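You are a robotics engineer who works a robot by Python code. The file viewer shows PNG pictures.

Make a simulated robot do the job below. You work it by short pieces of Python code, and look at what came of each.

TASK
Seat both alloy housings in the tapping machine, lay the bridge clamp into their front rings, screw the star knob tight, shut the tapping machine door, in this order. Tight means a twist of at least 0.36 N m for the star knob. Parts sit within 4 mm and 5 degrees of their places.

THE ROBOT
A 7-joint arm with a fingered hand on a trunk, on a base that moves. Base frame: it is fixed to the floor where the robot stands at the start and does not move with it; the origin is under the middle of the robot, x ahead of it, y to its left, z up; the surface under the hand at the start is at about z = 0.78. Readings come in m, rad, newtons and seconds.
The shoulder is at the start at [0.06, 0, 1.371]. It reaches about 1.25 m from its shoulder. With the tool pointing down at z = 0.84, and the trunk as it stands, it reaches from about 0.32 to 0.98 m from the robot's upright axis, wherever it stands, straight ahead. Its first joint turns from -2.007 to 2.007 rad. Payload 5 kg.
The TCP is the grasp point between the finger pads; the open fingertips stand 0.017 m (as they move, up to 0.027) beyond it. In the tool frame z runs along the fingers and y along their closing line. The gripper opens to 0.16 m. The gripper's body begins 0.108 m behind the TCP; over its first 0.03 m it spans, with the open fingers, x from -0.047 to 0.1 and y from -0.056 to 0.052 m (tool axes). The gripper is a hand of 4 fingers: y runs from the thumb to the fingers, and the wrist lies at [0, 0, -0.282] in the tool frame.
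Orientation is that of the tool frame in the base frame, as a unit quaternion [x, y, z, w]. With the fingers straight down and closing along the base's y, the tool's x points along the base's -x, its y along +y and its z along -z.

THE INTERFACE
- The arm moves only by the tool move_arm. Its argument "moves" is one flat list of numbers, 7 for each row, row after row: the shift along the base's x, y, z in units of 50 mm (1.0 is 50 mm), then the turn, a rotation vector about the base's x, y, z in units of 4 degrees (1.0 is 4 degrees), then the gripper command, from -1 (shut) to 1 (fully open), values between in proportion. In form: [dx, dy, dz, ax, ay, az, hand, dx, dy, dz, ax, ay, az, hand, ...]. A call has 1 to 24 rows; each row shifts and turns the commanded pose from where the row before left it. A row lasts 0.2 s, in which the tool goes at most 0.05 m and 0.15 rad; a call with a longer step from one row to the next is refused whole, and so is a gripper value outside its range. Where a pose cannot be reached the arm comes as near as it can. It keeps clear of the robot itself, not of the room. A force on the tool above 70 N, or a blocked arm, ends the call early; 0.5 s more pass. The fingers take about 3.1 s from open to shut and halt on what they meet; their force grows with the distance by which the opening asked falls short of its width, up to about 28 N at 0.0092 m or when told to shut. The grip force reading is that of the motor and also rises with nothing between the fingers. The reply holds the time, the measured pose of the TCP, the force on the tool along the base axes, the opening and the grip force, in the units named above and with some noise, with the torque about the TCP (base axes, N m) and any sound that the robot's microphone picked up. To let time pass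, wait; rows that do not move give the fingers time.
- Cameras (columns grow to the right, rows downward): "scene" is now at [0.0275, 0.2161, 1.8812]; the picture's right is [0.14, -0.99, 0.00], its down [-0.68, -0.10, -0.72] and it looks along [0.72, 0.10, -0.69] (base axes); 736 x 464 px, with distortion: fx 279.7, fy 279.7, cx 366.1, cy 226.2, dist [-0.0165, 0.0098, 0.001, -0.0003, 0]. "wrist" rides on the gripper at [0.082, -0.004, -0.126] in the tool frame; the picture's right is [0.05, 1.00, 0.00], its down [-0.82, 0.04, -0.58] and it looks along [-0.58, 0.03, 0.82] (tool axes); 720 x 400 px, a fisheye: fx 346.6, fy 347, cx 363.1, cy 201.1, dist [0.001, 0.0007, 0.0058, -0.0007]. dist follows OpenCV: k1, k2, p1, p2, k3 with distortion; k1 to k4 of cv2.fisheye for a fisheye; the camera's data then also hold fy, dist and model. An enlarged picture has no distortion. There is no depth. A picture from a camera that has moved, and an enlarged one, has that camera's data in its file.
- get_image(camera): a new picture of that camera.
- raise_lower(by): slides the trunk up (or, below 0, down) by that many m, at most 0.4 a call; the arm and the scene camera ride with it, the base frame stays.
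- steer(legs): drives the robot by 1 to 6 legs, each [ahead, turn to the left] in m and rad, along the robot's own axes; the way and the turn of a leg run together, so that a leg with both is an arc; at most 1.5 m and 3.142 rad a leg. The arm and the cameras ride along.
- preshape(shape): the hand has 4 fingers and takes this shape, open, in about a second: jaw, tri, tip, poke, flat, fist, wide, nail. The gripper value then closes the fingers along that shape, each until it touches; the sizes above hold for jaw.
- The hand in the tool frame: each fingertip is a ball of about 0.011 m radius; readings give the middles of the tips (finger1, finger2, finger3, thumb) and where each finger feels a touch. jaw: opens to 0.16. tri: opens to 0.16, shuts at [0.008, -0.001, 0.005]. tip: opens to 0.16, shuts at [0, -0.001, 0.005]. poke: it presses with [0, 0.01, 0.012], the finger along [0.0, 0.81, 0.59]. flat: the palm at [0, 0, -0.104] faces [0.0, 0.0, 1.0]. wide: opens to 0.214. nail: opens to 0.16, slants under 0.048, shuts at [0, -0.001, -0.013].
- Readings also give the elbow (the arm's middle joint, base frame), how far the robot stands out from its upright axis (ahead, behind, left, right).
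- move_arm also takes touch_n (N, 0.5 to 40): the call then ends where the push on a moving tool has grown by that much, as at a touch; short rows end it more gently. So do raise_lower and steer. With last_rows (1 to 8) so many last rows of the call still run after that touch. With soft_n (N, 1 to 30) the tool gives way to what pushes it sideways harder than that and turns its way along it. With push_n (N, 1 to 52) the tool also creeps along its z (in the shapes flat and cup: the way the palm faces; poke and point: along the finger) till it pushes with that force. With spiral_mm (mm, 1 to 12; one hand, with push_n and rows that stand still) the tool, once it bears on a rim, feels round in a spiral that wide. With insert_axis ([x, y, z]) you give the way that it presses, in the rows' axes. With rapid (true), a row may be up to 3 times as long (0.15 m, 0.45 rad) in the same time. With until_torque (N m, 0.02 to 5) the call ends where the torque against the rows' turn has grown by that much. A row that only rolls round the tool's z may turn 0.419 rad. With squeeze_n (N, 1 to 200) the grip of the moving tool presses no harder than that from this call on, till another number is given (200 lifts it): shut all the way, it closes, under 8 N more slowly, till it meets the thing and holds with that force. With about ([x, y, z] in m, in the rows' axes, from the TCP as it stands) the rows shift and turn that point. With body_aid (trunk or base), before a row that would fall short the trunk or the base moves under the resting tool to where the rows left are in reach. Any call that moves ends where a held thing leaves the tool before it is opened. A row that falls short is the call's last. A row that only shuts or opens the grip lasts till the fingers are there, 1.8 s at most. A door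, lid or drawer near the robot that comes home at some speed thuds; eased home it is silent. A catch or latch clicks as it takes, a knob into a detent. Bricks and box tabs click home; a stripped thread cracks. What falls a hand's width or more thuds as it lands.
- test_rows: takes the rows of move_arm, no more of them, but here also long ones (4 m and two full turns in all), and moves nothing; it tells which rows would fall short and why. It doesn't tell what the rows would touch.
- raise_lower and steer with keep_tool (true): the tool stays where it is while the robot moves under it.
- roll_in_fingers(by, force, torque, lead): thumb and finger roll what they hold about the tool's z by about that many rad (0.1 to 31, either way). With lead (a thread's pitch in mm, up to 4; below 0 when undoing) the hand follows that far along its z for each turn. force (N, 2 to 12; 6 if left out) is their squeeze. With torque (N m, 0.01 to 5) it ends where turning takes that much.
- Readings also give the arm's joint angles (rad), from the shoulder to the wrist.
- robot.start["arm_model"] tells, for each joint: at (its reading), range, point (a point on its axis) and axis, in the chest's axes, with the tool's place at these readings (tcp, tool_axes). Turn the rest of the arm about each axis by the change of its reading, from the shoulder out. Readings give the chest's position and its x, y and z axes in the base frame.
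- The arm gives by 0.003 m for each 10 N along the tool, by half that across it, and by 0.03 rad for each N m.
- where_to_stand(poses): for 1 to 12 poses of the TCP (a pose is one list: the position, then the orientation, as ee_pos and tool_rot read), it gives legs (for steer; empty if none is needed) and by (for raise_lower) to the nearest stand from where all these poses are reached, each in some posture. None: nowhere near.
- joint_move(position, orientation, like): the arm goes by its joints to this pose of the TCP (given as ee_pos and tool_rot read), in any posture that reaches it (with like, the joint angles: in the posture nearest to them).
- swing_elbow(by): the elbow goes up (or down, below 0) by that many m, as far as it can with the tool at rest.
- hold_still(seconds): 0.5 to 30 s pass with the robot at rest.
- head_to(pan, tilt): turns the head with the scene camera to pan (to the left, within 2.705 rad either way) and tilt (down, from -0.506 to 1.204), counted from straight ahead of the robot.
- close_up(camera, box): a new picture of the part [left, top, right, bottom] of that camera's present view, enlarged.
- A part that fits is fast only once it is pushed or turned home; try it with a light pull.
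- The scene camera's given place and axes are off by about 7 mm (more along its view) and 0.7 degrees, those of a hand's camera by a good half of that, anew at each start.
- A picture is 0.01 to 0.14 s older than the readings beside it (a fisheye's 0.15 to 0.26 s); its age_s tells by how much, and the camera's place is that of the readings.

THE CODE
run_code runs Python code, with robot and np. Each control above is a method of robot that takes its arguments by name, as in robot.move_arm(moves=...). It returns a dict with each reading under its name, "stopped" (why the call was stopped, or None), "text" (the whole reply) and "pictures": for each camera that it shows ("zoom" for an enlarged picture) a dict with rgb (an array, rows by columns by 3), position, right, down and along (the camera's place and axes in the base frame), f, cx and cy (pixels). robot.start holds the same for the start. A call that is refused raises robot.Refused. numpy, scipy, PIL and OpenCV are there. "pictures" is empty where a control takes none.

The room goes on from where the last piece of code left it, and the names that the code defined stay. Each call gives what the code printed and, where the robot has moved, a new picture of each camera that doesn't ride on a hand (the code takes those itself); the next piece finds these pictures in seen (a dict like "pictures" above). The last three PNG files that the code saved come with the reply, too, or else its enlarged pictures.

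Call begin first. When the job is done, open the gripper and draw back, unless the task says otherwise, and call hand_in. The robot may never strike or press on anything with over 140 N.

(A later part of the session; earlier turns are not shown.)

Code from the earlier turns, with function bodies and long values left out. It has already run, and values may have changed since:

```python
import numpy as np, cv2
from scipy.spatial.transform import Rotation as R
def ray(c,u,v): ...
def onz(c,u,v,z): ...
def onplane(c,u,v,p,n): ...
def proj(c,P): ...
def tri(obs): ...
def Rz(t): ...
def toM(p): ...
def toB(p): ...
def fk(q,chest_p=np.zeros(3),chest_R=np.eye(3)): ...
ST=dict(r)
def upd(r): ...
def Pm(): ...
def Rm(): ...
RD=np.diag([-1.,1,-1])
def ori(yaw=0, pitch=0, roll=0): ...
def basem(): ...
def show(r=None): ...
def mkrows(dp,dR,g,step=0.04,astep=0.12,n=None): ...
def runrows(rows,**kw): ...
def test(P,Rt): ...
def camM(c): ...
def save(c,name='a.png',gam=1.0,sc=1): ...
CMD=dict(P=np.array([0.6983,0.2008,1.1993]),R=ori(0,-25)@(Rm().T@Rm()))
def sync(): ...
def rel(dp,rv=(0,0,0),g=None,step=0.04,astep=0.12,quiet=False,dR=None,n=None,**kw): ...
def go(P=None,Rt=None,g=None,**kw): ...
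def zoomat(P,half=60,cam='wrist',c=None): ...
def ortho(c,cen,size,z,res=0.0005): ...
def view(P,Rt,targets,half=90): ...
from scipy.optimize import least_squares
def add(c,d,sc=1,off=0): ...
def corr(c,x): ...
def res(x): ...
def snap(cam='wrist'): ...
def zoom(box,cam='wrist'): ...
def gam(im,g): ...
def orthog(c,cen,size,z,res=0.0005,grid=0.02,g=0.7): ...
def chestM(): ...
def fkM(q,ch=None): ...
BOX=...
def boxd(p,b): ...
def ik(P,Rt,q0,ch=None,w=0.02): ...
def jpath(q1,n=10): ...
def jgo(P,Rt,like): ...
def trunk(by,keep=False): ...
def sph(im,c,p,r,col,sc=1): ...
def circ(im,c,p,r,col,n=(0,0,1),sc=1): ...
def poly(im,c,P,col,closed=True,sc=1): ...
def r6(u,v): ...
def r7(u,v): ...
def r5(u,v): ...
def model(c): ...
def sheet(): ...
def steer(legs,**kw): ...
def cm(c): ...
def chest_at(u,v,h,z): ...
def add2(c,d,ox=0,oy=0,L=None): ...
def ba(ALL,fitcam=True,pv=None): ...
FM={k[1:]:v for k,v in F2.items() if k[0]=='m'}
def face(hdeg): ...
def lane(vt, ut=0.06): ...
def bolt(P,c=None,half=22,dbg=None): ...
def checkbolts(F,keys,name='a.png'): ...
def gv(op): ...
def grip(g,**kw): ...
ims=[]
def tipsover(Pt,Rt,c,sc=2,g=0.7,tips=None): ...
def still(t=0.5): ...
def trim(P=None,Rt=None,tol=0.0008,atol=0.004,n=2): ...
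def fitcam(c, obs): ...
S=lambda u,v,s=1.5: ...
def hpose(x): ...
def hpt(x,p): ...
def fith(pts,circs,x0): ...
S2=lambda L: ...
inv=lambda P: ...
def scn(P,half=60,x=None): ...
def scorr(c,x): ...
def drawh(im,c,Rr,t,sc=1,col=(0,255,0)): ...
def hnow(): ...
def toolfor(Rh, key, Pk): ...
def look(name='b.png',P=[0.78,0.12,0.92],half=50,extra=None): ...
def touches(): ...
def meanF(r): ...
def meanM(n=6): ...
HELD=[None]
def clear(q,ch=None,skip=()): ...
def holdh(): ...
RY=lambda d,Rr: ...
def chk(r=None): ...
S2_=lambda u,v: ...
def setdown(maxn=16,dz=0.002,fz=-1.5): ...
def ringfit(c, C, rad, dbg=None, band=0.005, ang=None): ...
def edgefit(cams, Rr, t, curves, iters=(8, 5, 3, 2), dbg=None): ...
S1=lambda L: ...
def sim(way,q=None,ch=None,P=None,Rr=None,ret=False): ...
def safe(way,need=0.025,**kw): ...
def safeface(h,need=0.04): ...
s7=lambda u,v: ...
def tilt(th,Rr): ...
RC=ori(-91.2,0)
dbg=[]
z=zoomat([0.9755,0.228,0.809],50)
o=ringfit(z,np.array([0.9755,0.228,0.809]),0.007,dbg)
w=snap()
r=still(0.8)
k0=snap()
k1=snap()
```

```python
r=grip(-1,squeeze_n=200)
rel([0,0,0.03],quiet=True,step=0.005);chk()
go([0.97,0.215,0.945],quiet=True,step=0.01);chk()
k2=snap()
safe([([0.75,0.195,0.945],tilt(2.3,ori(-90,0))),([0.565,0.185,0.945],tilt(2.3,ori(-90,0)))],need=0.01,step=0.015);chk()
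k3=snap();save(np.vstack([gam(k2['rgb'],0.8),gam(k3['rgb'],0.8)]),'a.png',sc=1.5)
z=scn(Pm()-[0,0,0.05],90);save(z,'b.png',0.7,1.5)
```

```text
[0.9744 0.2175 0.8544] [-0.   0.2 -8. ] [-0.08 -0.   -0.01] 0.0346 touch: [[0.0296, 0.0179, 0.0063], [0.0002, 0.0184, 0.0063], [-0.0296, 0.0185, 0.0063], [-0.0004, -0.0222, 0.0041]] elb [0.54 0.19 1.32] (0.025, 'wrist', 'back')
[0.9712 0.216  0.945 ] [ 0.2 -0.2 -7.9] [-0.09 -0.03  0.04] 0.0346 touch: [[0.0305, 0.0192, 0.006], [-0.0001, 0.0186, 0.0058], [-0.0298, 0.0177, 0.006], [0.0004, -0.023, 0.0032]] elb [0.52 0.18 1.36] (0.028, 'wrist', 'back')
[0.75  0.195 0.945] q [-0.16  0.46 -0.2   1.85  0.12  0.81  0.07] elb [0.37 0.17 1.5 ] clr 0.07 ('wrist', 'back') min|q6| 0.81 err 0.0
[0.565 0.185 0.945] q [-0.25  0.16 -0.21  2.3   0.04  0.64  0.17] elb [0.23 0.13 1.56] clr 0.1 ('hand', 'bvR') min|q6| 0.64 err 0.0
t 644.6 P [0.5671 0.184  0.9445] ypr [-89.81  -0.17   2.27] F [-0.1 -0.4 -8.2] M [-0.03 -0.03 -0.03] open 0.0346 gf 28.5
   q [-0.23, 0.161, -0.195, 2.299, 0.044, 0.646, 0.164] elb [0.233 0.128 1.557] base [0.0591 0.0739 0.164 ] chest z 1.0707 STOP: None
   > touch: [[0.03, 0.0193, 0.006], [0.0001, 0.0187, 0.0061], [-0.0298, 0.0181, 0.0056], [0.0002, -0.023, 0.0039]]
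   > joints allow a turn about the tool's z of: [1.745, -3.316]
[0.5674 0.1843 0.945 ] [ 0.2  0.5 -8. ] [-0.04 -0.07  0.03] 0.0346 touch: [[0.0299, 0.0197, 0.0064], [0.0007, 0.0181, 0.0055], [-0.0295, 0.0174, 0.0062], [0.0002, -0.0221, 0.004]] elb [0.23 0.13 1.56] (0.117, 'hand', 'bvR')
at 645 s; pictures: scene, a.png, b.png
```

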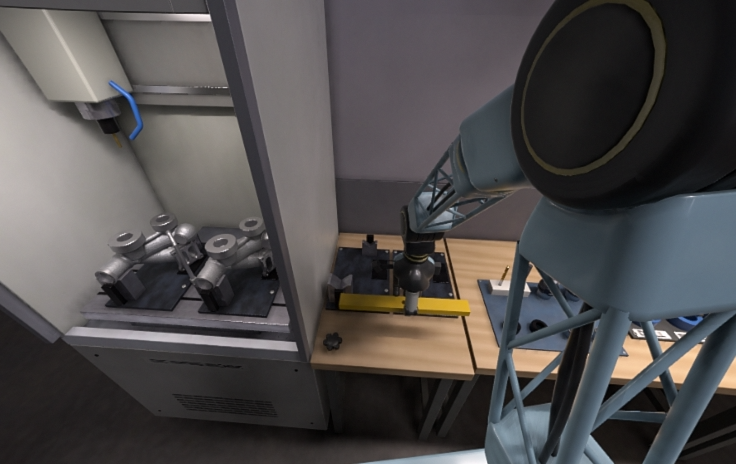

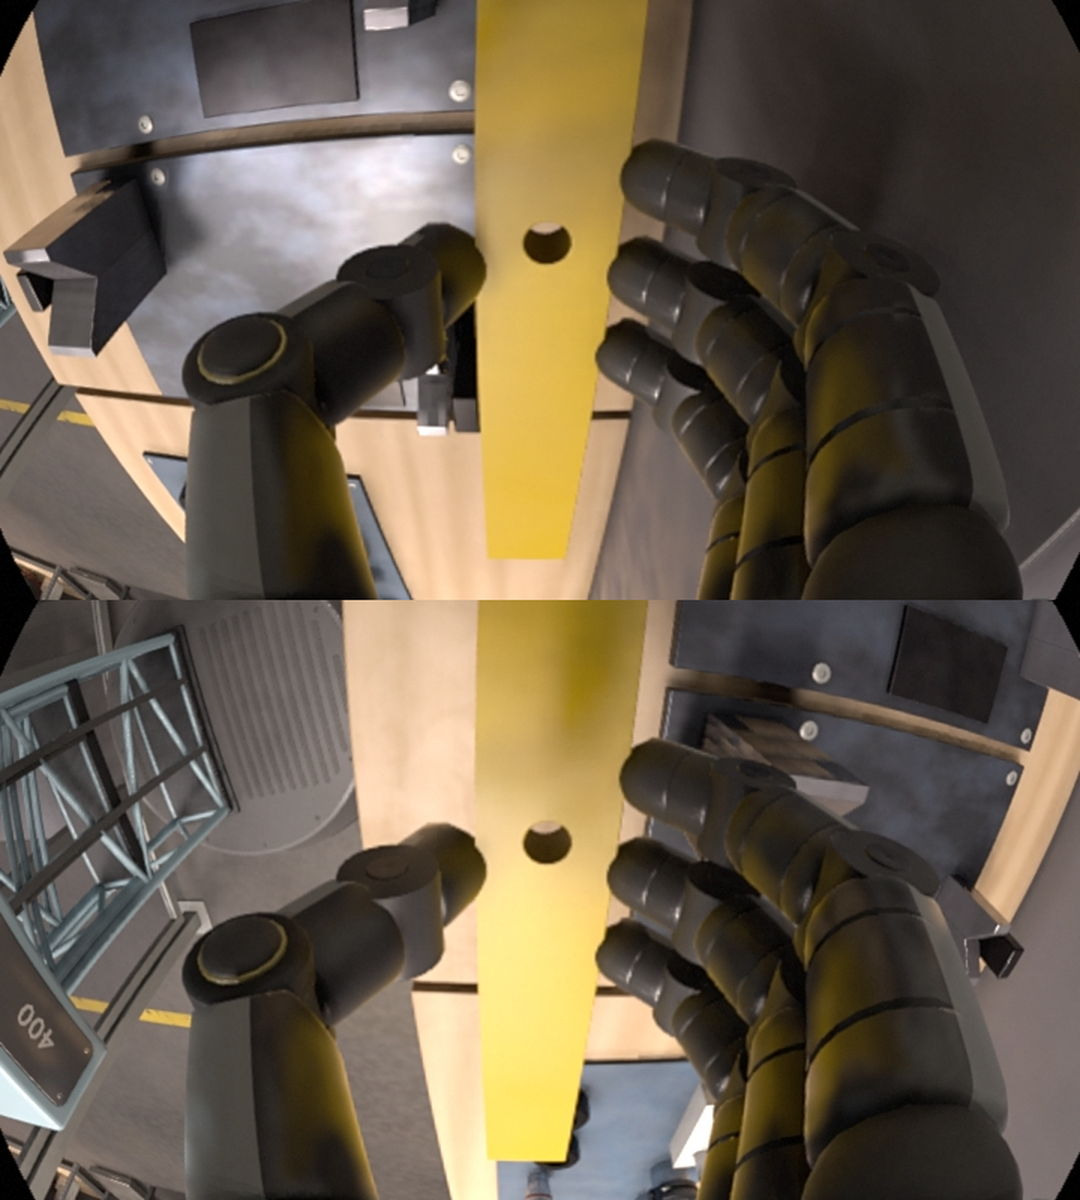

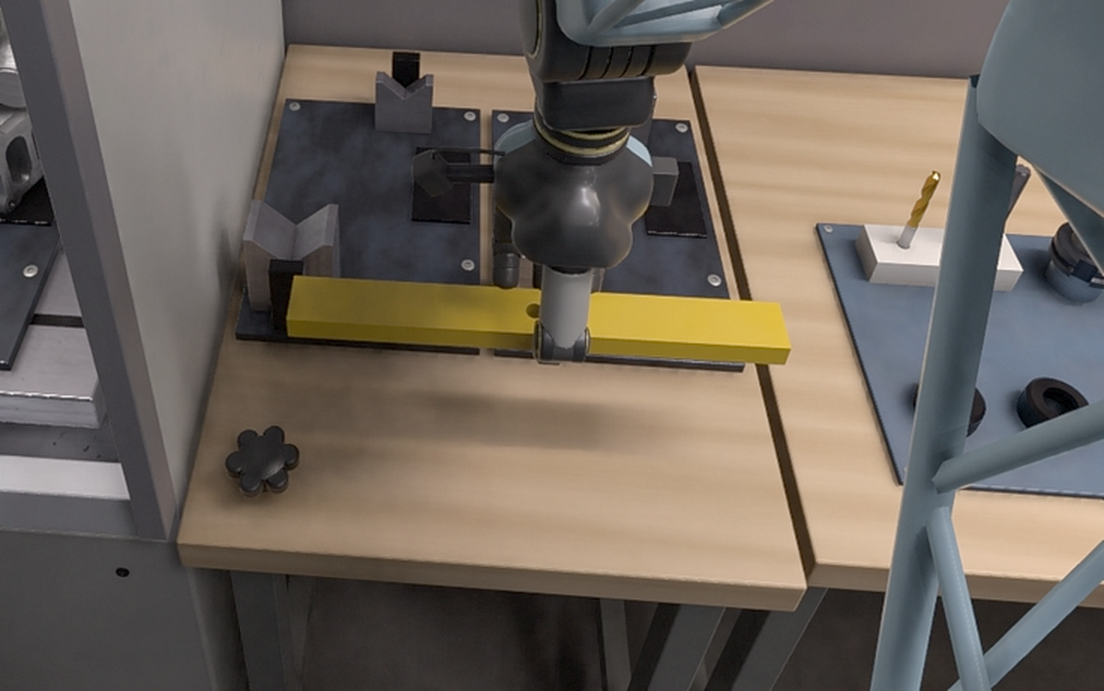

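```python
trunk(-0.08,keep=True)
way=[([0.54,0.17,0.92],CMD['R']),([0.54,0.17,0.825],CMD['R'])]
safe(way,need=0.005,step=0.01,touch_n=3);chk()
r=rel([0,0,-0.018],step=0.002,touch_n=3,quiet=True);chk()
setdown(5,0.001,-1.5)
r=grip(gv(0.056));still();show();sync()
w=snap();save(w,'a.png',0.8,2)
```

```text
t 647.1 P [0.5659 0.1847 0.9456] ypr [-89.81  -0.17   2.27] F [ 0.2 -0.7 -8.5] M [-0.09  0.01  0.  ] open 0.0346 gf 28.1
   q [-0.297, 0.042, -0.253, 2.218, 0.007, 0.843, 0.199] elb [0.179 0.108 1.486] base [0.0591 0.0739 0.164 ] chest z 0.9895 STOP: None
   > touch: [[0.0305, 0.0185, 0.006], [-0.0009, 0.0176, 0.006], [-0.0293, 0.0181, 0.0059], [-0.0002, -0.0226, 0.0043]]
[0.54 0.17 0.92] q [-0.29  0.02 -0.26  2.31 -0.    0.77  0.19] elb [0.17 0.1  1.49] clr 0.108 ('hand', 'bvR') min|q6| 0.77 err 0.0
[0.54  0.17  0.825] q [-0.26  0.19 -0.24  2.39  0.08  0.53  0.12] elb [0.25 0.13 1.47] clr 0.05 ('hand', 'bvR') min|q6| 0.53 err 0.0
t 653.3 P [0.5395 0.169  0.8244] ypr [-89.81  -0.08   2.2 ] F [-0.2  0.4 -8.6] M [-0.05  0.    0.  ] open 0.0346 gf 28.2
   q [-0.251, 0.192, -0.244, 2.386, 0.084, 0.531, 0.105] elb [0.245 0.136 1.471] base [0.0591 0.0739 0.164 ] chest z 0.9895 STOP: None
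   > touch: [[0.0302, 0.0192, 0.0054], [0.0004, 0.0183, 0.0056], [-0.0301, 0.0177, 0.0054], [-0.0001, -0.0218, 0.0045]]
   > joints allow a turn about the tool's z of: [1.222, -3.316]
[0.5392 0.169  0.8248] [-0.2 -0.  -7.4] [-0.08 -0.02 -0.01] 0.0346 touch: [[0.0296, 0.0193, 0.0051], [0.0004, 0.0178, 0.006], [-0.0302, 0.0183, 0.0059], [-0.0001, -0.0216, 0.0037]] elb [0.24 0.14 1.47] (0.049, 'hand', 'bvR')
t 656.1 P [0.5409 0.1683 0.8128] ypr [-89.81  -0.24   2.18] F [-1.2  0.4 -7. ] M [0.01 0.   0.  ] open 0.0346 gf 27.1
   q [-0.243, 0.216, -0.236, 2.391, 0.101, 0.501, 0.086] elb [0.258 0.136 1.469] base [0.0591 0.0739 0.164 ] chest z 0.9895 STOP: stopped in row 8: the force on the tool changed by as much as was asked; the commanded pose now lies on the row's line, as far along as the tool got
   > touch: [[0.0295, 0.0181, 0.0061], [-0.0001, 0.0176, 0.0058], [-0.0307, 0.0181, 0.0064], [0.0001, -0.0217, 0.0036]]
   > joints allow a turn about the tool's z of: [1.222, -3.316]
   > stopped in row 8: the force on the tool changed by as much as was asked; the commanded pose now lies on the row's line, as far along as the tool got
[0.5409 0.1683 0.8129] [-0.3 -0.1 -7.7] [ 0.    0.   -0.01] 0.0346 touch: [[0.0295, 0.0187, 0.0054], [-0.0004, 0.0187, 0.0056], [-0.0299, 0.0183, 0.0061], [-0.0003, -0.0218, 0.004]] elb [0.26 0.14 1.47] (0.044, 'hand', 'bvR')
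[0.5413 0.1693 0.8125] [ 0.7 -0.3 -4.7] [ 0.01 -0.03 -0.01] 0.0346
[0.5413 0.1693 0.8124] [-0.4 -0.1 -2.9] [ 0.02  0.01 -0.04] 0.0346
[0.5413 0.1693 0.8123] [-0.6 -0.7 -0.3] [-0.02 -0.02 -0.01] 0.0346
t 662.9 P [0.5414 0.1695 0.8124] ypr [-89.81  -0.24   2.18] F [-0.2 -0.1  0. ] M [0.   0.02 0.03] open 0.056 gf 0.1
   q [-0.241, 0.218, -0.234, 2.393, 0.101, 0.499, 0.086] elb [0.259 0.139 1.467] base [0.0591 0.0739 0.164 ] chest z 0.9895 STOP: None
at 663 s; pictures: scene, a.png
```

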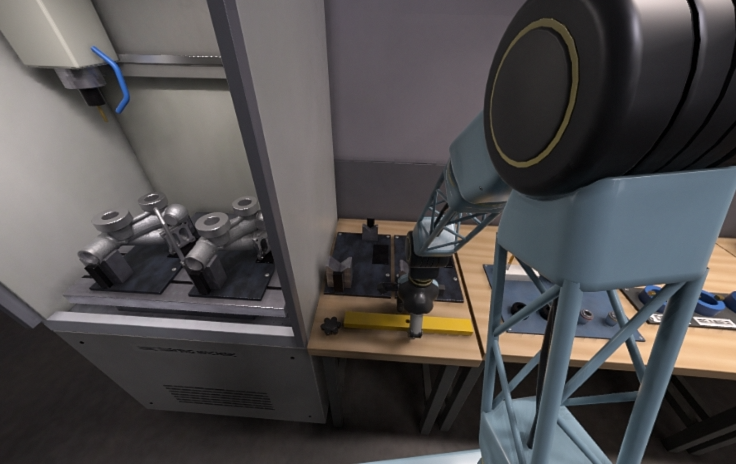

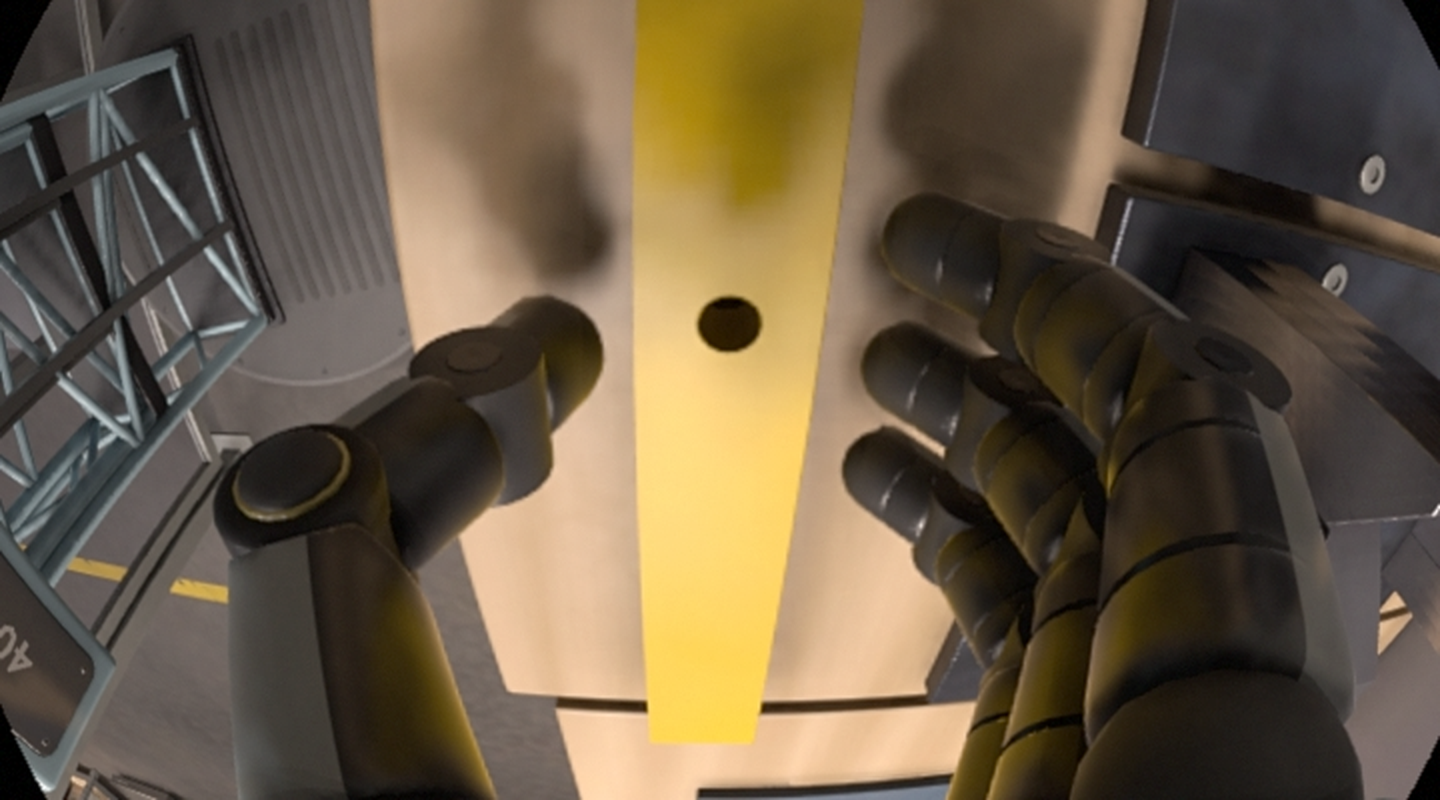

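```python
c=snap();hp=onz(c,*S(730,323,2),0.809);print(hp)
z=zoomat(hp,50);o=ringfit(z,hp,0.007);hp[:2]+=o;print(hp,Pm())
r=go([hp[0]+0.0012,hp[1],0.8035],tilt(1.2,ori(-90,0)),step=0.003,touch_n=2.5,quiet=True);chk()
r=grip(-1,squeeze_n=8);r=still(0.8)
r=grip(-1,squeeze_n=200);r=still(0.8);show(r);print(ST['fingertips'])
k4=snap();k4z=zoomat(hp,50);k4P=CMD['P'].copy()
for i in range(3):
    rel([0,0,0.004],quiet=True,step=0.002);chk()
k5=snap();save(np.vstack([gam(k4['rgb'],0.8),gam(k5['rgb'],0.8)]),'a.png',sc=1.5)
```

```text
[0.5391 0.1779 0.809 ]
[0.5393 0.1771 0.809 ] [0.5414 0.1695 0.8124]
[0.5387 0.1781 0.8001] [0.1 0.  0.1] [-0.   -0.03 -0.01] 0.056 None elb [0.27 0.15 1.46] (0.044, 'hand', 'bvR')
t 668.6 P [0.5389 0.1782 0.7997] ypr [-90.23  -0.17   1.69] F [ 2.3 -0.  -1.1] M [ 0.   -0.07  0.  ] open 0.0364 gf 27.8
   q [-0.251, 0.246, -0.225, 2.395, 0.113, 0.476, 0.103] elb [0.269 0.147 1.464] base [0.0591 0.0739 0.164 ] chest z 0.9895 STOP: None
   > mean force: [1.08, -0.46, 0.12]
   > touch: [[0.0299, 0.0202, 0.0062], [0.0008, 0.0196, 0.0051], [-0.0301, 0.0212, 0.0062], [-0.0002, -0.0196, 0.0036]]
[[0.0297, 0.0273, 0.0062], [0.0005, 0.0283, 0.0061], [-0.0298, 0.0289, 0.0055], [0.0004, -0.0287, 0.0029]]
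[0.5389 0.1773 0.8023] [-0.1  0.1 -8.1] [-0.02 -0.02 -0.01] 0.0358 touch: [[0.0298, 0.0205, 0.0065], [-0.0003, 0.02, 0.0057], [-0.0303, 0.0204, 0.0059], [0.0006, -0.0199, 0.0037]] elb [0.27 0.15 1.47] (0.044, 'hand', 'bvR')
[0.5411 0.1771 0.8084] [ 0.1  0.4 -8.2] [ 0.    0.06 -0.03] 0.0358 touch: [[0.0305, 0.0196, 0.0051], [0.0005, 0.0201, 0.0062], [-0.0302, 0.0216, 0.0052], [0.0005, -0.0199, 0.004]] elb [0.26 0.14 1.47] (0.045, 'hand', 'bvR')
[0.5399 0.1771 0.8126] [ 0.2 -0.1 -7.7] [-0.02  0.03  0.  ] 0.0358 touch: [[0.03, 0.0201, 0.0062], [-0.0003, 0.02, 0.0071], [-0.0299, 0.0212, 0.0067], [0.0008, -0.0206, 0.004]] elb [0.26 0.14 1.47] (0.046, 'hand', 'bvR')
at 673 s; pictures: scene, a.png
```

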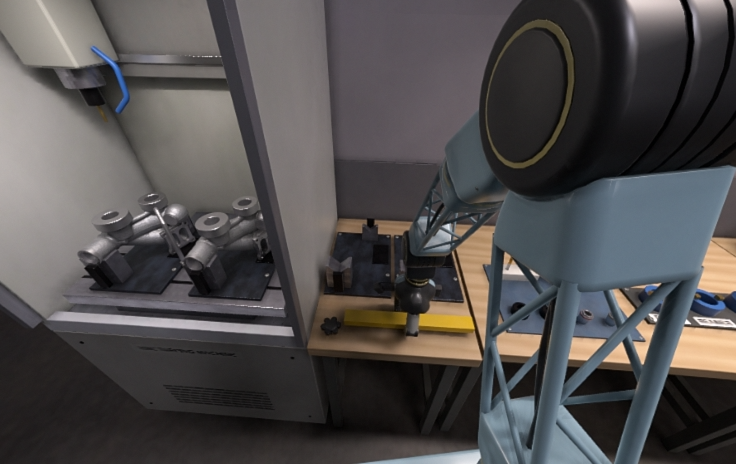

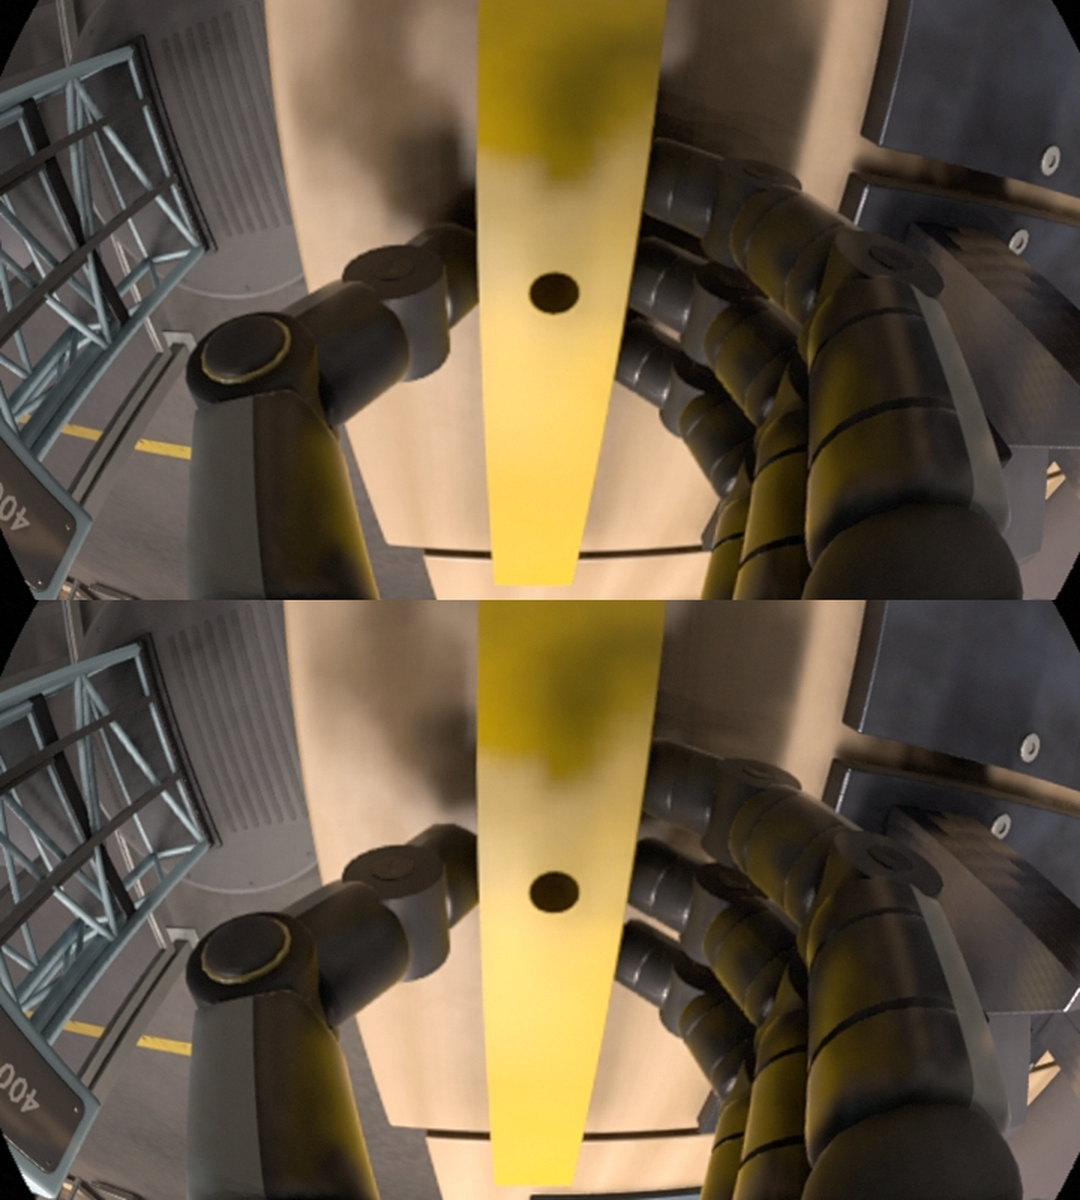

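```python
def yellow_edges(c):
    im=cv2.GaussianBlur(c['rgb'].astype(np.float32),(0,0),0.8);m=((im[...,0]+im[...,1])/2-im[...,2])/(im.sum(-1)/3+10)
    return m
def barpose(c,Rb,pb,dbg=None):
    # bar frame: x across (toward +u), y along, z up; pb = hole centre on top. fits x,z offset, yaw, pitch by the long edges
    from scipy.ndimage import map_coordinates
    m=cv2.GaussianBlur(c['rgb'].astype(np.float32),(0,0),0.8);x=np.zeros(6)
    ys=np.linspace(-0.17,0.06,60)
    def pts(x):
        Rx=Rb@R.from_rotvec(x[3:]).as_matrix();o=pb+Rb@x[:3];L=[]
        for sx in(-0.02,0.02): L.append(np.stack([np.full_like(ys,sx),ys,0*ys],1))
        xs_=np.linspace(-0.017,0.017,14);L.append(np.stack([xs_,np.full_like(xs_,-0.18),0*xs_],1))
        a=np.linspace(0,2*np.pi,40);L.append(np.stack([0.007*np.cos(a),0.007*np.sin(a),0*a],1))
        return [proj(c,l@Rx.T+o) for l in L]
    for w in (7,4,2.5,2):
        T=[]
        for p in pts(x):
            tg=np.gradient(p,axis=0);nn=np.stack([-tg[:,1],tg[:,0]],1);nn/=np.linalg.norm(nn,axis=1)[:,None];s=np.arange(-w,w+.01,0.2)
            X=p[:,None,:]+s[None,:,None]*nn[:,None,:]
            prof=np.stack([map_coordinates(m[...,k],[X[...,1],X[...,0]],order=1) for k in range(3)],-1)
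            gr=np.abs(np.gradient(prof,axis=1)).mean(-1);j=gr.argmax(1);ok=(p[:,1]>w)&(p[:,1]<399-w)
            T.append((p+s[j][:,None]*nn,nn,ok))
        f=lambda x:np.concatenate([(((p-q)*nn).sum(1))[ok] for p,(q,nn,ok) in zip(pts(x),T)]+[[x[4]/0.003]])
        s_=least_squares(f,x,x_scale=0.001,loss='cauchy',f_scale=0.5);x=s_.x
    print('bar fit',x[:3]*1000,np.degrees(x[3:]),np.median(np.abs(s_.fun)))
    if dbg is not None:
        im=cv2.resize(gam(c['rgb'],0.8),None,fx=2,fy=2)
        for p in pts(x): cv2.polylines(im,[((p+0.5)*32-8).astype(np.int32)],False,(255,0,0),1,cv2.LINE_AA,4)
        dbg.append(im)
    return Rb@R.from_rotvec(x[3:]).as_matrix(),pb+Rb@x[:3]
hp4=onz(k4,*S(554,293),0.809)
Rb,pb=barpose(k4,np.eye(3),hp4);print(pb,np.degrees(R.from_matrix(Rb).as_rotvec()))
def camframe(c): return np.stack([c['right'],c['down'],c['along']],1),c['position']
Rc,pc=camframe(k4);BC=(Rc.T@Rb,Rc.T@(pb-pc))   # bar in the camera frame
BT=(k4['R'].T@Rb,k4['R'].T@(pb-k4['P']));print(BT[1])
def barnow(dbg=None):
    global BC
    c=snap();Rc,pc=camframe(c);Rb,pb=barpose(c,Rc@BC[0],pc+Rc@BC[1],dbg);BC=(Rc.T@Rb,Rc.T@(pb-pc));return Rb,pb,c
HELD[0]=np.array([[x,0,0.008,0.026] for x in np.linspace(-0.175,0.175,9)])
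go([0.54,0.177,0.93],step=0.012,quiet=True)
safe([([0.50,0.16,1.05],tilt(1.2,ori(-85,0)))],step=0.015)
dbg=[];Rb,pb,c=barnow(dbg);print(pb,np.degrees(R.from_matrix(Rb).as_rotvec()));save(dbg[0],'a.png')
```

```text
bar fit [-0.3373  1.7103  3.055 ] [0.2588 0.0053 0.3197] 0.21451406507693727
[0.5381 0.1793 0.8121] [0.2588 0.0053 0.3197]
[ 0.0011 -0.0005 -0.0124]
[0.5  0.16 1.05] q [-0.29 -0.2  -0.23  2.2  -0.06  1.11  0.16] elb [0.07 0.06 1.49] clr 0.088 ('held', 'wallR') min|q6| 0.91 err 0.0
t 678.2 P [0.4997 0.1596 1.0479] ypr [-85.32   0.06   1.72] F [-0.2  0.1 -7.2] M [ 0.01 -0.02  0.03] open 0.0355 gf 27.6
   q [-0.278, -0.201, -0.22, 2.208, -0.056, 1.103, 0.166] elb [0.066 0.054 1.489] base [0.0591 0.0739 0.164 ] chest z 0.9895 STOP: None
   > touch: [[0.0303, 0.0188, 0.0062], [0.0004, 0.0204, 0.0058], [-0.0307, 0.02, 0.0053], [-0.0001, -0.0202, 0.0031]]
   > joints allow a turn about the tool's z of: [2.967, -1.222]
bar fit [-0.27    0.5255 -0.5971] [-0.0362 -0.0111  0.0896] 0.24059723918789308
[0.499  0.1625 1.0585] [-0.1122  0.0088  5.473 ]
at 678 s; pictures: scene, a.png
```

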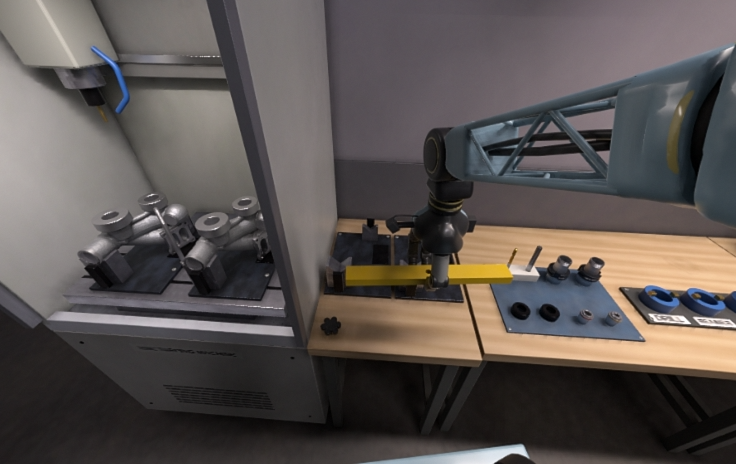

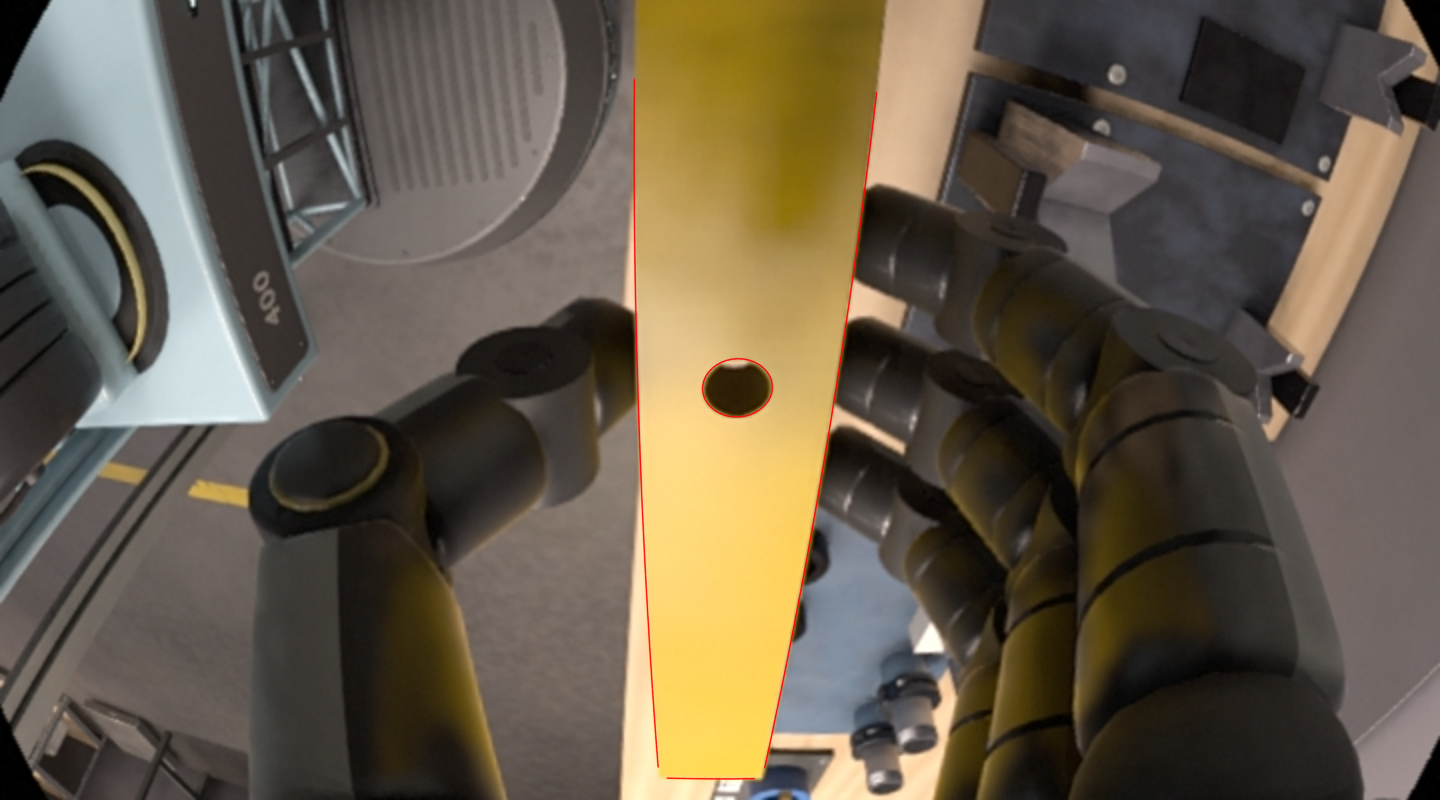

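```python
trunk(0.08)
safe([([0.475,0.143,1.09],tilt(0,ori(-81,0)))],step=0.015)
safeface(90);chk()
lane(0.79);chk()
safeface(5);chk()
upd(robot.head_to(pan=-0.15,tilt=0.62))
dbg=[];Rb,pb,c=barnow(dbg);print(pb,np.degrees(R.from_matrix(Rb).as_rotvec()));save(dbg[0],'a.png')
```

```text
t 679.8 P [0.4996 0.1599 1.1269] ypr [-85.32   0.06   1.72] F [ 0.  -0.4 -8.1] M [-0.05  0.02  0.02] open 0.0355 gf 28.4
   q [-0.302, -0.201, -0.239, 2.206, -0.059, 1.103, 0.173] elb [0.069 0.051 1.565] base [0.0591 0.0739 0.164 ] chest z 1.0683 STOP: None
   > touch: [[0.0303, 0.0197, 0.0063], [-0.0004, 0.0206, 0.0056], [-0.0299, 0.0196, 0.0062], [0.0009, -0.0202, 0.0037]]
[0.475 0.143 1.09 ] q [-0.3  -0.21 -0.27  2.3  -0.07  1.05  0.07] elb [0.07 0.05 1.57] clr 0.119 ('held', 'wallR') min|q6| 1.05 err 0.0
t 681.1 P [0.4733 0.1443 1.0873] ypr [-81.01   0.13   0.5 ] F [-0.4 -0.2 -8.9] M [-0.02  0.   -0.01] open 0.0355 gf 27.8
   q [-0.295, -0.215, -0.264, 2.311, -0.066, 1.033, 0.079] elb [0.064 0.049 1.564] base [0.0591 0.0739 0.164 ] chest z 1.0684 STOP: None
   > touch: [[0.0305, 0.0197, 0.0061], [-0.0006, 0.0193, 0.0057], [-0.0298, 0.0207, 0.0062], [-0.0001, -0.0199, 0.0036]]
   > joints allow a turn about the tool's z of: [3.142, -1.222]
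(0.07, 'wrist', 'wallR')
t 685.0 P [0.0604 0.4988 1.0865] ypr [-0.23  0.04  0.47] F [ 0.5  0.5 -8. ] M [-0.01  0.02 -0.05] open 0.0356 gf 28.0
   q [-0.295, -0.215, -0.262, 2.309, -0.066, 1.033, 0.082] elb [0.087 0.082 1.564] base [0.058  0.0794 1.575 ] chest z 1.0684 STOP: None
   > touch: [[0.0293, 0.0195, 0.006], [0.0002, 0.0198, 0.0061], [-0.0302, 0.0221, 0.0058], [0.0004, -0.0196, 0.004]]
[0.0607 0.4988 1.0865] [ 0.1 -0.2 -8.1] [-0.04 -0.02  0.04] 0.0356 touch: [[0.0302, 0.0199, 0.0063], [-0.0001, 0.0197, 0.0068], [-0.0303, 0.0208, 0.0065], [-0.0005, -0.0207, 0.004]] elb [0.09 0.08 1.56] (0.198, 'held', 'wallR')
t 688.3 P [0.0586 0.9481 1.0879] ypr [-0.23  0.08  0.24] F [-0.1 -0.3 -8. ] M [0.02 0.02 0.  ] open 0.0356 gf 28.1
   q [-0.295, -0.215, -0.264, 2.309, -0.066, 1.033, 0.08] elb [0.086 0.529 1.566] base [0.056  0.5287 1.576 ] chest z 1.0683 STOP: None
   > touch: [[0.0298, 0.0195, 0.0063], [0.0, 0.0197, 0.0055], [-0.0296, 0.0208, 0.0061], [0.0002, -0.0204, 0.0045]]
t 688.9 P [0.0671 0.9494 1.0867] ypr [-1.4   0.06  0.36] F [ 0.9 -0.  -8.2] M [-0.01 -0.   -0.02] open 0.0356 gf 28.2
   q [-0.295, -0.215, -0.264, 2.309, -0.066, 1.033, 0.08] elb [0.086 0.529 1.566] base [0.0586 0.5314 1.557 ] chest z 1.0683 STOP: None
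   > touch: [[0.0301, 0.0197, 0.0055], [0.0001, 0.0201, 0.006], [-0.0303, 0.0206, 0.005], [-0.0002, -0.0199, 0.0044]]
t 690.9 P [0.0731 1.2156 1.088 ] ypr [-1.51  0.19  0.26] F [ 0.1 -0.1 -7.4] M [0.02 0.02 0.  ] open 0.0356 gf 28.6
   q [-0.295, -0.215, -0.264, 2.309, -0.066, 1.035, 0.08] elb [0.091 0.797 1.565] base [0.061  0.7961 1.554 ] chest z 1.0678 STOP: None
   > touch: [[0.0299, 0.0192, 0.0066], [-0.0001, 0.0196, 0.0062], [-0.0298, 0.0208, 0.0059], [0.0001, -0.0201, 0.004]]
[0.0731 1.2158 1.0878] [ 0.3 -0.  -8. ] [ 0.02 -0.04  0.03] 0.0344 touch: [[0.03, 0.0203, 0.0068], [0.0, 0.0197, 0.0065], [-0.0302, 0.0204, 0.006], [-0.0004, -0.0203, 0.0041]] elb [0.09 0.8  1.57] (0.186, 'held', 'wallL')
(0.024, 'held', 'mhR')
Traceback (most recent call last):
  File "code95", line 6, in <module>
    safeface(5);chk()
    ~~~~~~~~^^^
  File "code83", line 22, in safeface
    if cl[0]<need: raise RuntimeError('turn clearance')
                   ^^^^^^^^^^^^^^^^^^^^^^^^^^^^^^^^^^^^
RuntimeError: turn clearance
at 691 s; pictures: scene
```

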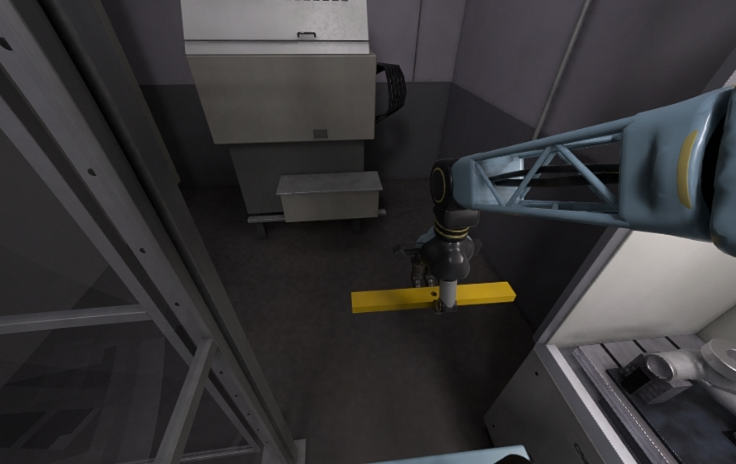

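```python
BOX['mhL']=([0.615,0.9,0.8],[0.85,1.11,1.042]);BOX['mhR']=([0.615,0.6,0.8],[0.85,0.81,1.042])
BOX['vR']=([0.55,0.73,0.8],[0.62,0.81,0.992]);BOX['vL']=([0.55,1.03,0.8],[0.62,1.11,0.992])
safeface(6);chk()
trunk(-0.08,keep=True)
upd(robot.head_to(pan=-0.2,tilt=0.6))
dbg=[];Rb,pb,c=barnow(dbg);print(pb,np.degrees(R.from_matrix(Rb).as_rotvec()));save(dbg[0],'a.png')
```

```text
(0.067, 'held', 'vR')
t 695.5 P [0.4798 0.8434 1.0882] ypr [-83.53   0.29   0.35] F [ 0.4 -0.4 -6.8] M [-0.05 -0.01 -0.01] open 0.0341 gf 27.6
   q [-0.295, -0.215, -0.264, 2.309, -0.066, 1.035, 0.08] elb [0.064 0.767 1.567] base [0.0624 0.7938 0.122 ] chest z 1.0678 STOP: None
   > touch: [[0.0301, 0.0203, 0.0056], [0.0007, 0.0195, 0.0057], [-0.0299, 0.02, 0.0063], [-0.0001, -0.0201, 0.0036]]
[0.4798 0.8437 1.0882] [ 0.   0.2 -7.8] [-0.03  0.02  0.  ] 0.0343 touch: [[0.0304, 0.0202, 0.0061], [0.0002, 0.0196, 0.0057], [-0.0304, 0.0201, 0.0065], [-0.0002, -0.0204, 0.0038]] elb [0.06 0.77 1.57] (0.079, 'held', 'vR')
t 697.1 P [0.4801 0.843  1.0881] ypr [-83.53   0.29   0.35] F [-0.2  0.4 -7.4] M [-0.04  0.06  0.  ] open 0.0346 gf 27.5
   q [-0.295, -0.227, -0.26, 2.288, -0.068, 1.068, 0.08] elb [0.06  0.763 1.552] base [0.0624 0.7938 0.123 ] chest z 1.0558 STOP: None
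   > touch: [[0.0302, 0.0201, 0.0063], [0.0002, 0.0203, 0.0059], [-0.0307, 0.0201, 0.0058], [0.0004, -0.0199, 0.0039]]
   > out of reach, approached as far as the arm can: row 1
bar fit [-0.1485  0.4583  0.1857] [ 0.1515 -0.0122 -0.1637] 0.23301281463654325
[0.48   0.845  1.0981] [-0.12    1.2821  6.9258]
at 698 s; pictures: scene, a.png
```

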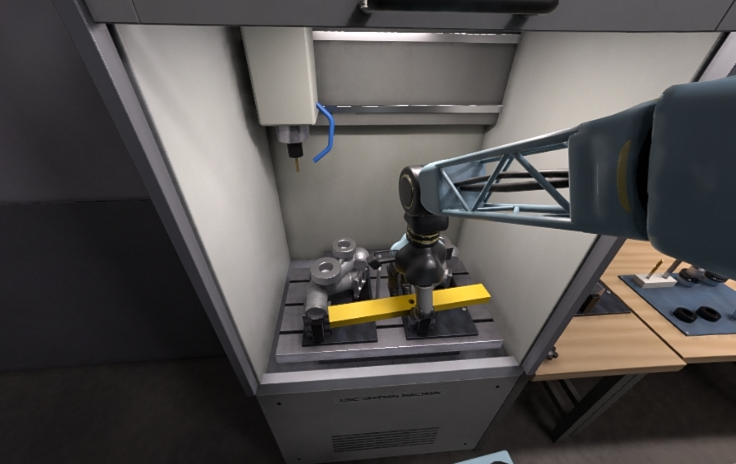

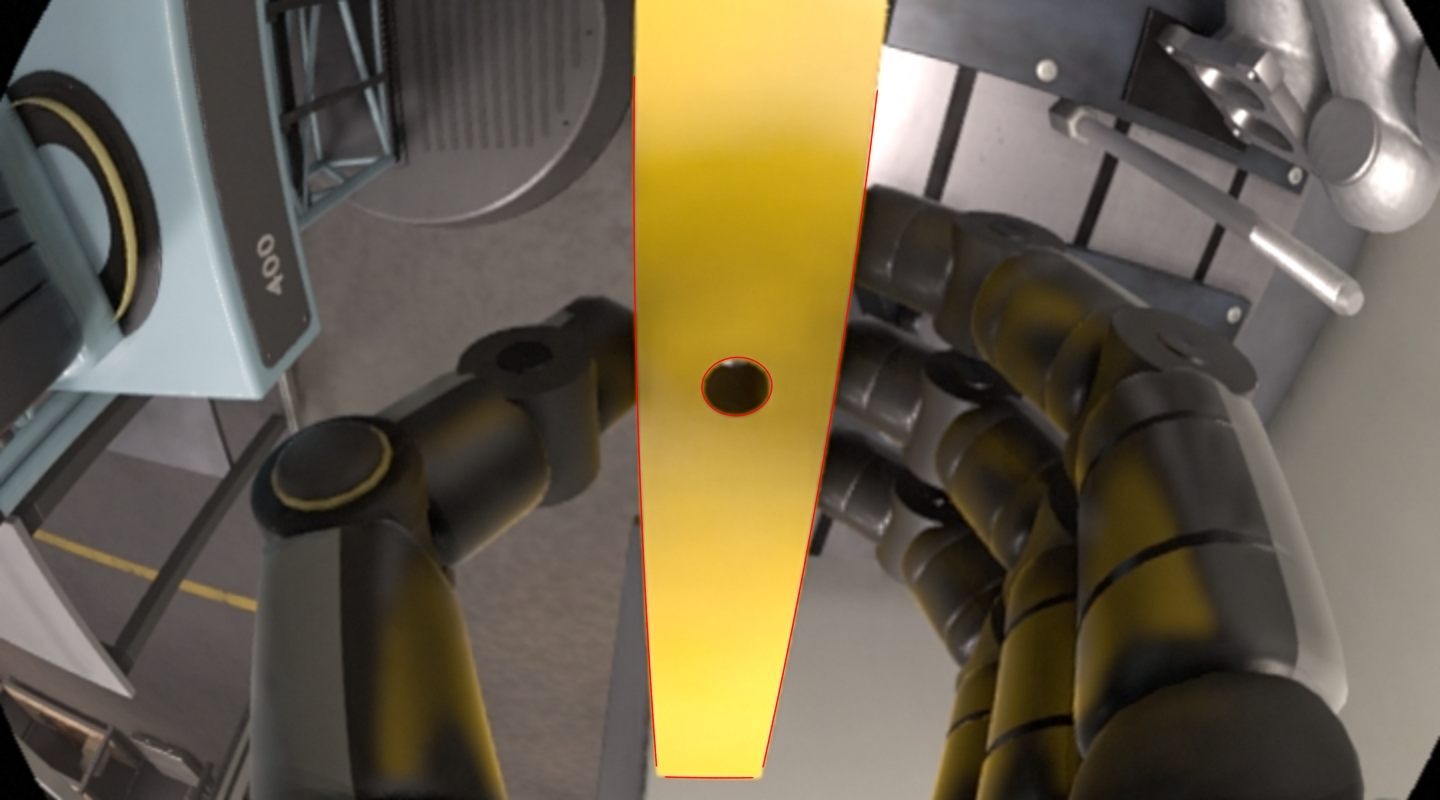

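```python
RB=Rb.T@c['R'];print(R.from_matrix(RB@RD.T).as_euler('ZYX',degrees=True))
safe([([0.53,0.87,1.10],RB)],step=0.015)
trunk(-0.08,keep=True);sync()
ST0=FM['stud'].copy();SV=[]
for P in ([0.61,0.845,1.115],[0.71,0.86,1.115]):
    safe([(P,RB)],step=0.015,need=0.005);still();still()
    c=snap();z=zoomat(ST0,30,c=c);SV.append((c,z,np.mean([toM(still(0.5)['ee_pos']) for i in range(3)],0),CMD['P'].copy()))
ims=[]
for c,z,_,_ in SV:
    im=gam(z['rgb'],0.8).copy();circ(im,z,ST0,0.004,(255,0,0));ims.append(im)
save(np.hstack(ims),'a.png');save(np.hstack([s[0]['rgb'] for s in SV]),'b.png')
```

```text
[-90.4664  -0.2402   1.6385]
[0.53 0.87 1.1 ] q [-0.3  -0.13 -0.23  2.18 -0.05  1.06  0.22] elb [0.1  0.78 1.56] clr 0.071 ('held', 'mhL') min|q6| 1.06 err 0.0
t 699.4 P [0.5306 0.869  1.099 ] ypr [-90.55   0.21   1.84] F [ 1.4 -0.4 -7.5] M [0.01 0.01 0.02] open 0.0346 gf 28.1
   q [-0.293, -0.136, -0.223, 2.182, -0.045, 1.061, 0.223] elb [0.102 0.783 1.556] base [0.0624 0.7938 0.123 ] chest z 1.0558 STOP: None
   > touch: [[0.0295, 0.0199, 0.006], [0.0006, 0.02, 0.0066], [-0.0305, 0.0207, 0.0057], [0.0002, -0.0199, 0.0039]]
   > joints allow a turn about the tool's z of: [2.793, -1.745]
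t 701.2 P [0.5295 0.8687 1.1011] ypr [-90.48   0.09   2.06] F [ 0.2  0.1 -8. ] M [-0.01  0.01 -0.07] open 0.0346 gf 28.0
   q [-0.3, -0.19, -0.216, 2.046, -0.052, 1.25, 0.232] elb [0.075 0.772 1.47 ] base [0.0624 0.7938 0.123 ] chest z 0.9735 STOP: None
   > touch: [[0.0305, 0.0205, 0.0064], [-0.0004, 0.0193, 0.0058], [-0.0302, 0.0201, 0.0059], [0.0001, -0.0202, 0.0044]]
[0.61  0.845 1.115] q [-0.26 -0.03 -0.28  1.87 -0.02  1.28  0.11] elb [0.15 0.8  1.47] clr 0.019 ('held', 'stud') min|q6| 1.26 err 0.0
t 702.9 P [0.6105 0.8463 1.115 ] ypr [-90.48   0.12   1.33] F [-0.2  0.8 -7. ] M [-0.05 -0.05 -0.03] open 0.0347 gf 27.8
   q [-0.257, -0.03, -0.278, 1.862, -0.012, 1.285, 0.112] elb [0.148 0.802 1.475] base [0.0624 0.7938 0.123 ] chest z 0.9735 STOP: None
   > touch: [[0.0305, 0.0198, 0.0059], [-0.0004, 0.0209, 0.0058], [-0.0295, 0.0201, 0.006], [-0.0003, -0.0197, 0.0042]]
   > joints allow a turn about the tool's z of: [2.793, -2.967]
[0.71  0.86  1.115] q [-0.23  0.17 -0.28  1.63  0.04  1.32  0.07] elb [0.24 0.83 1.46] clr -0.004 ('held', 'stud') min|q6| 1.29 err 0.0
Traceback (most recent call last):
  File "code97", line 7, in <module>
    safe([(P,RB)],step=0.015,need=0.005);still();still()
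    ~~~~^^^^^^^^^^^^^^^^^^^^^^^^^^^^^^^^
  File "code83", line 15, in safe
    if W<need: raise RuntimeError('clearance %.3f'%W)
               ^^^^^^^^^^^^^^^^^^^^^^^^^^^^^^^^^^^^^^
RuntimeError: clearance -0.004
at 705 s; pictures: scene, 885_zoom.png
```

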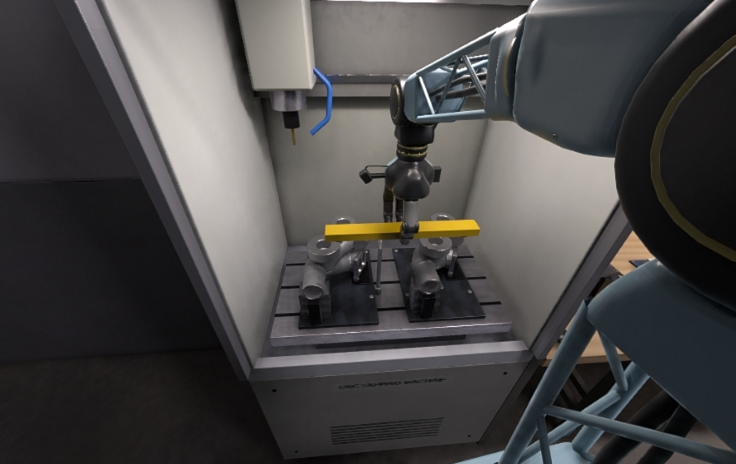

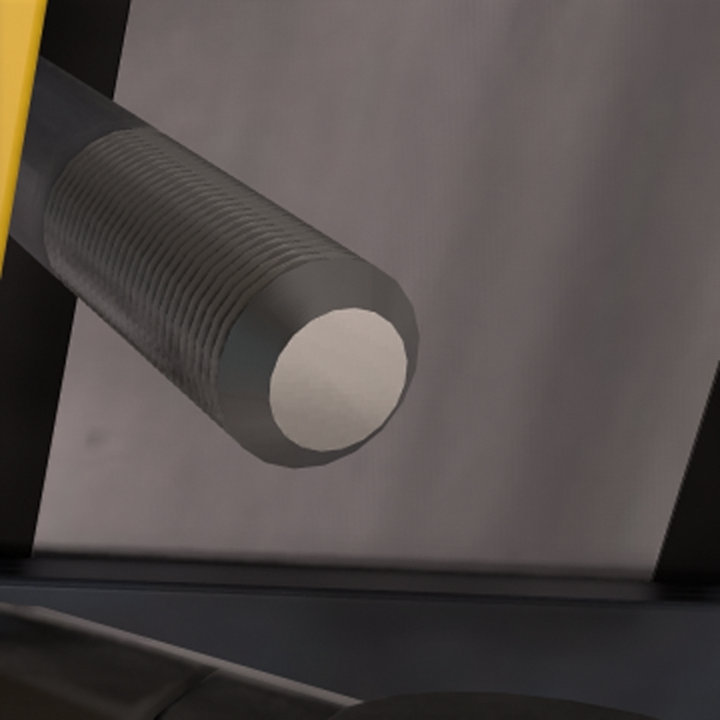

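```python
SKIP={'stud'}
print(onz(SV[0][1],339,379,1.0738),SV[0][2],SV[0][3],SV[0][0]['P'])
safe([([0.712,0.85,1.115],RB)],step=0.01,need=0.015,touch_n=3);still();still()
c=snap();z=zoomat(ST0,30,c=c);SV.append((c,z,np.mean([toM(still(0.5)['ee_pos']) for i in range(3)],0),CMD['P'].copy()))
save(z,'a.png');dbg=[];Rb,pb,c=barnow(dbg);print(pb-c['P'],np.degrees(R.from_matrix(Rb).as_rotvec()));save(dbg[0],'b.png')
print(SV[1][2],SV[1][3],SV[1][0]['P'])
```

```text
[0.6631 0.8909 1.0738] [0.6104 0.8463 1.1149] [0.61  0.845 1.115] [0.6103 0.8464 1.1149]
[0.712 0.85  1.115] q [-0.22  0.17 -0.29  1.63  0.05  1.32  0.05] elb [0.25 0.83 1.46] clr 0.038 ('held', 'mhL') min|q6| 1.29 err 0.0
t 710.0 P [0.7119 0.8509 1.1138] ypr [-90.48   0.12   1.33] F [-0.4  0.4 -7.7] M [ 0.04  0.02 -0.01] open 0.0345 gf 27.8
   q [-0.213, 0.178, -0.291, 1.628, 0.049, 1.318, 0.045] elb [0.246 0.834 1.458] base [0.0624 0.7938 0.123 ] chest z 0.9735 STOP: None
   > touch: [[0.0297, 0.0194, 0.0058], [-0.0004, 0.0197, 0.0053], [-0.03, 0.021, 0.0058], [0.0002, -0.0201, 0.0042]]
   > joints allow a turn about the tool's z of: [2.618, -3.142]
bar fit [ 0.333  -0.2289 -0.5083] [-0.2121  0.0024 -0.0998] 0.20876192989317485
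[0.0002 0.0029 0.01  ] [-0.2129  0.329  -0.1036]
[0.7119 0.851  1.1137] [0.712 0.85  1.115] [0.7119 0.851  1.1137]
at 713 s; pictures: scene, a.png, b.png
```

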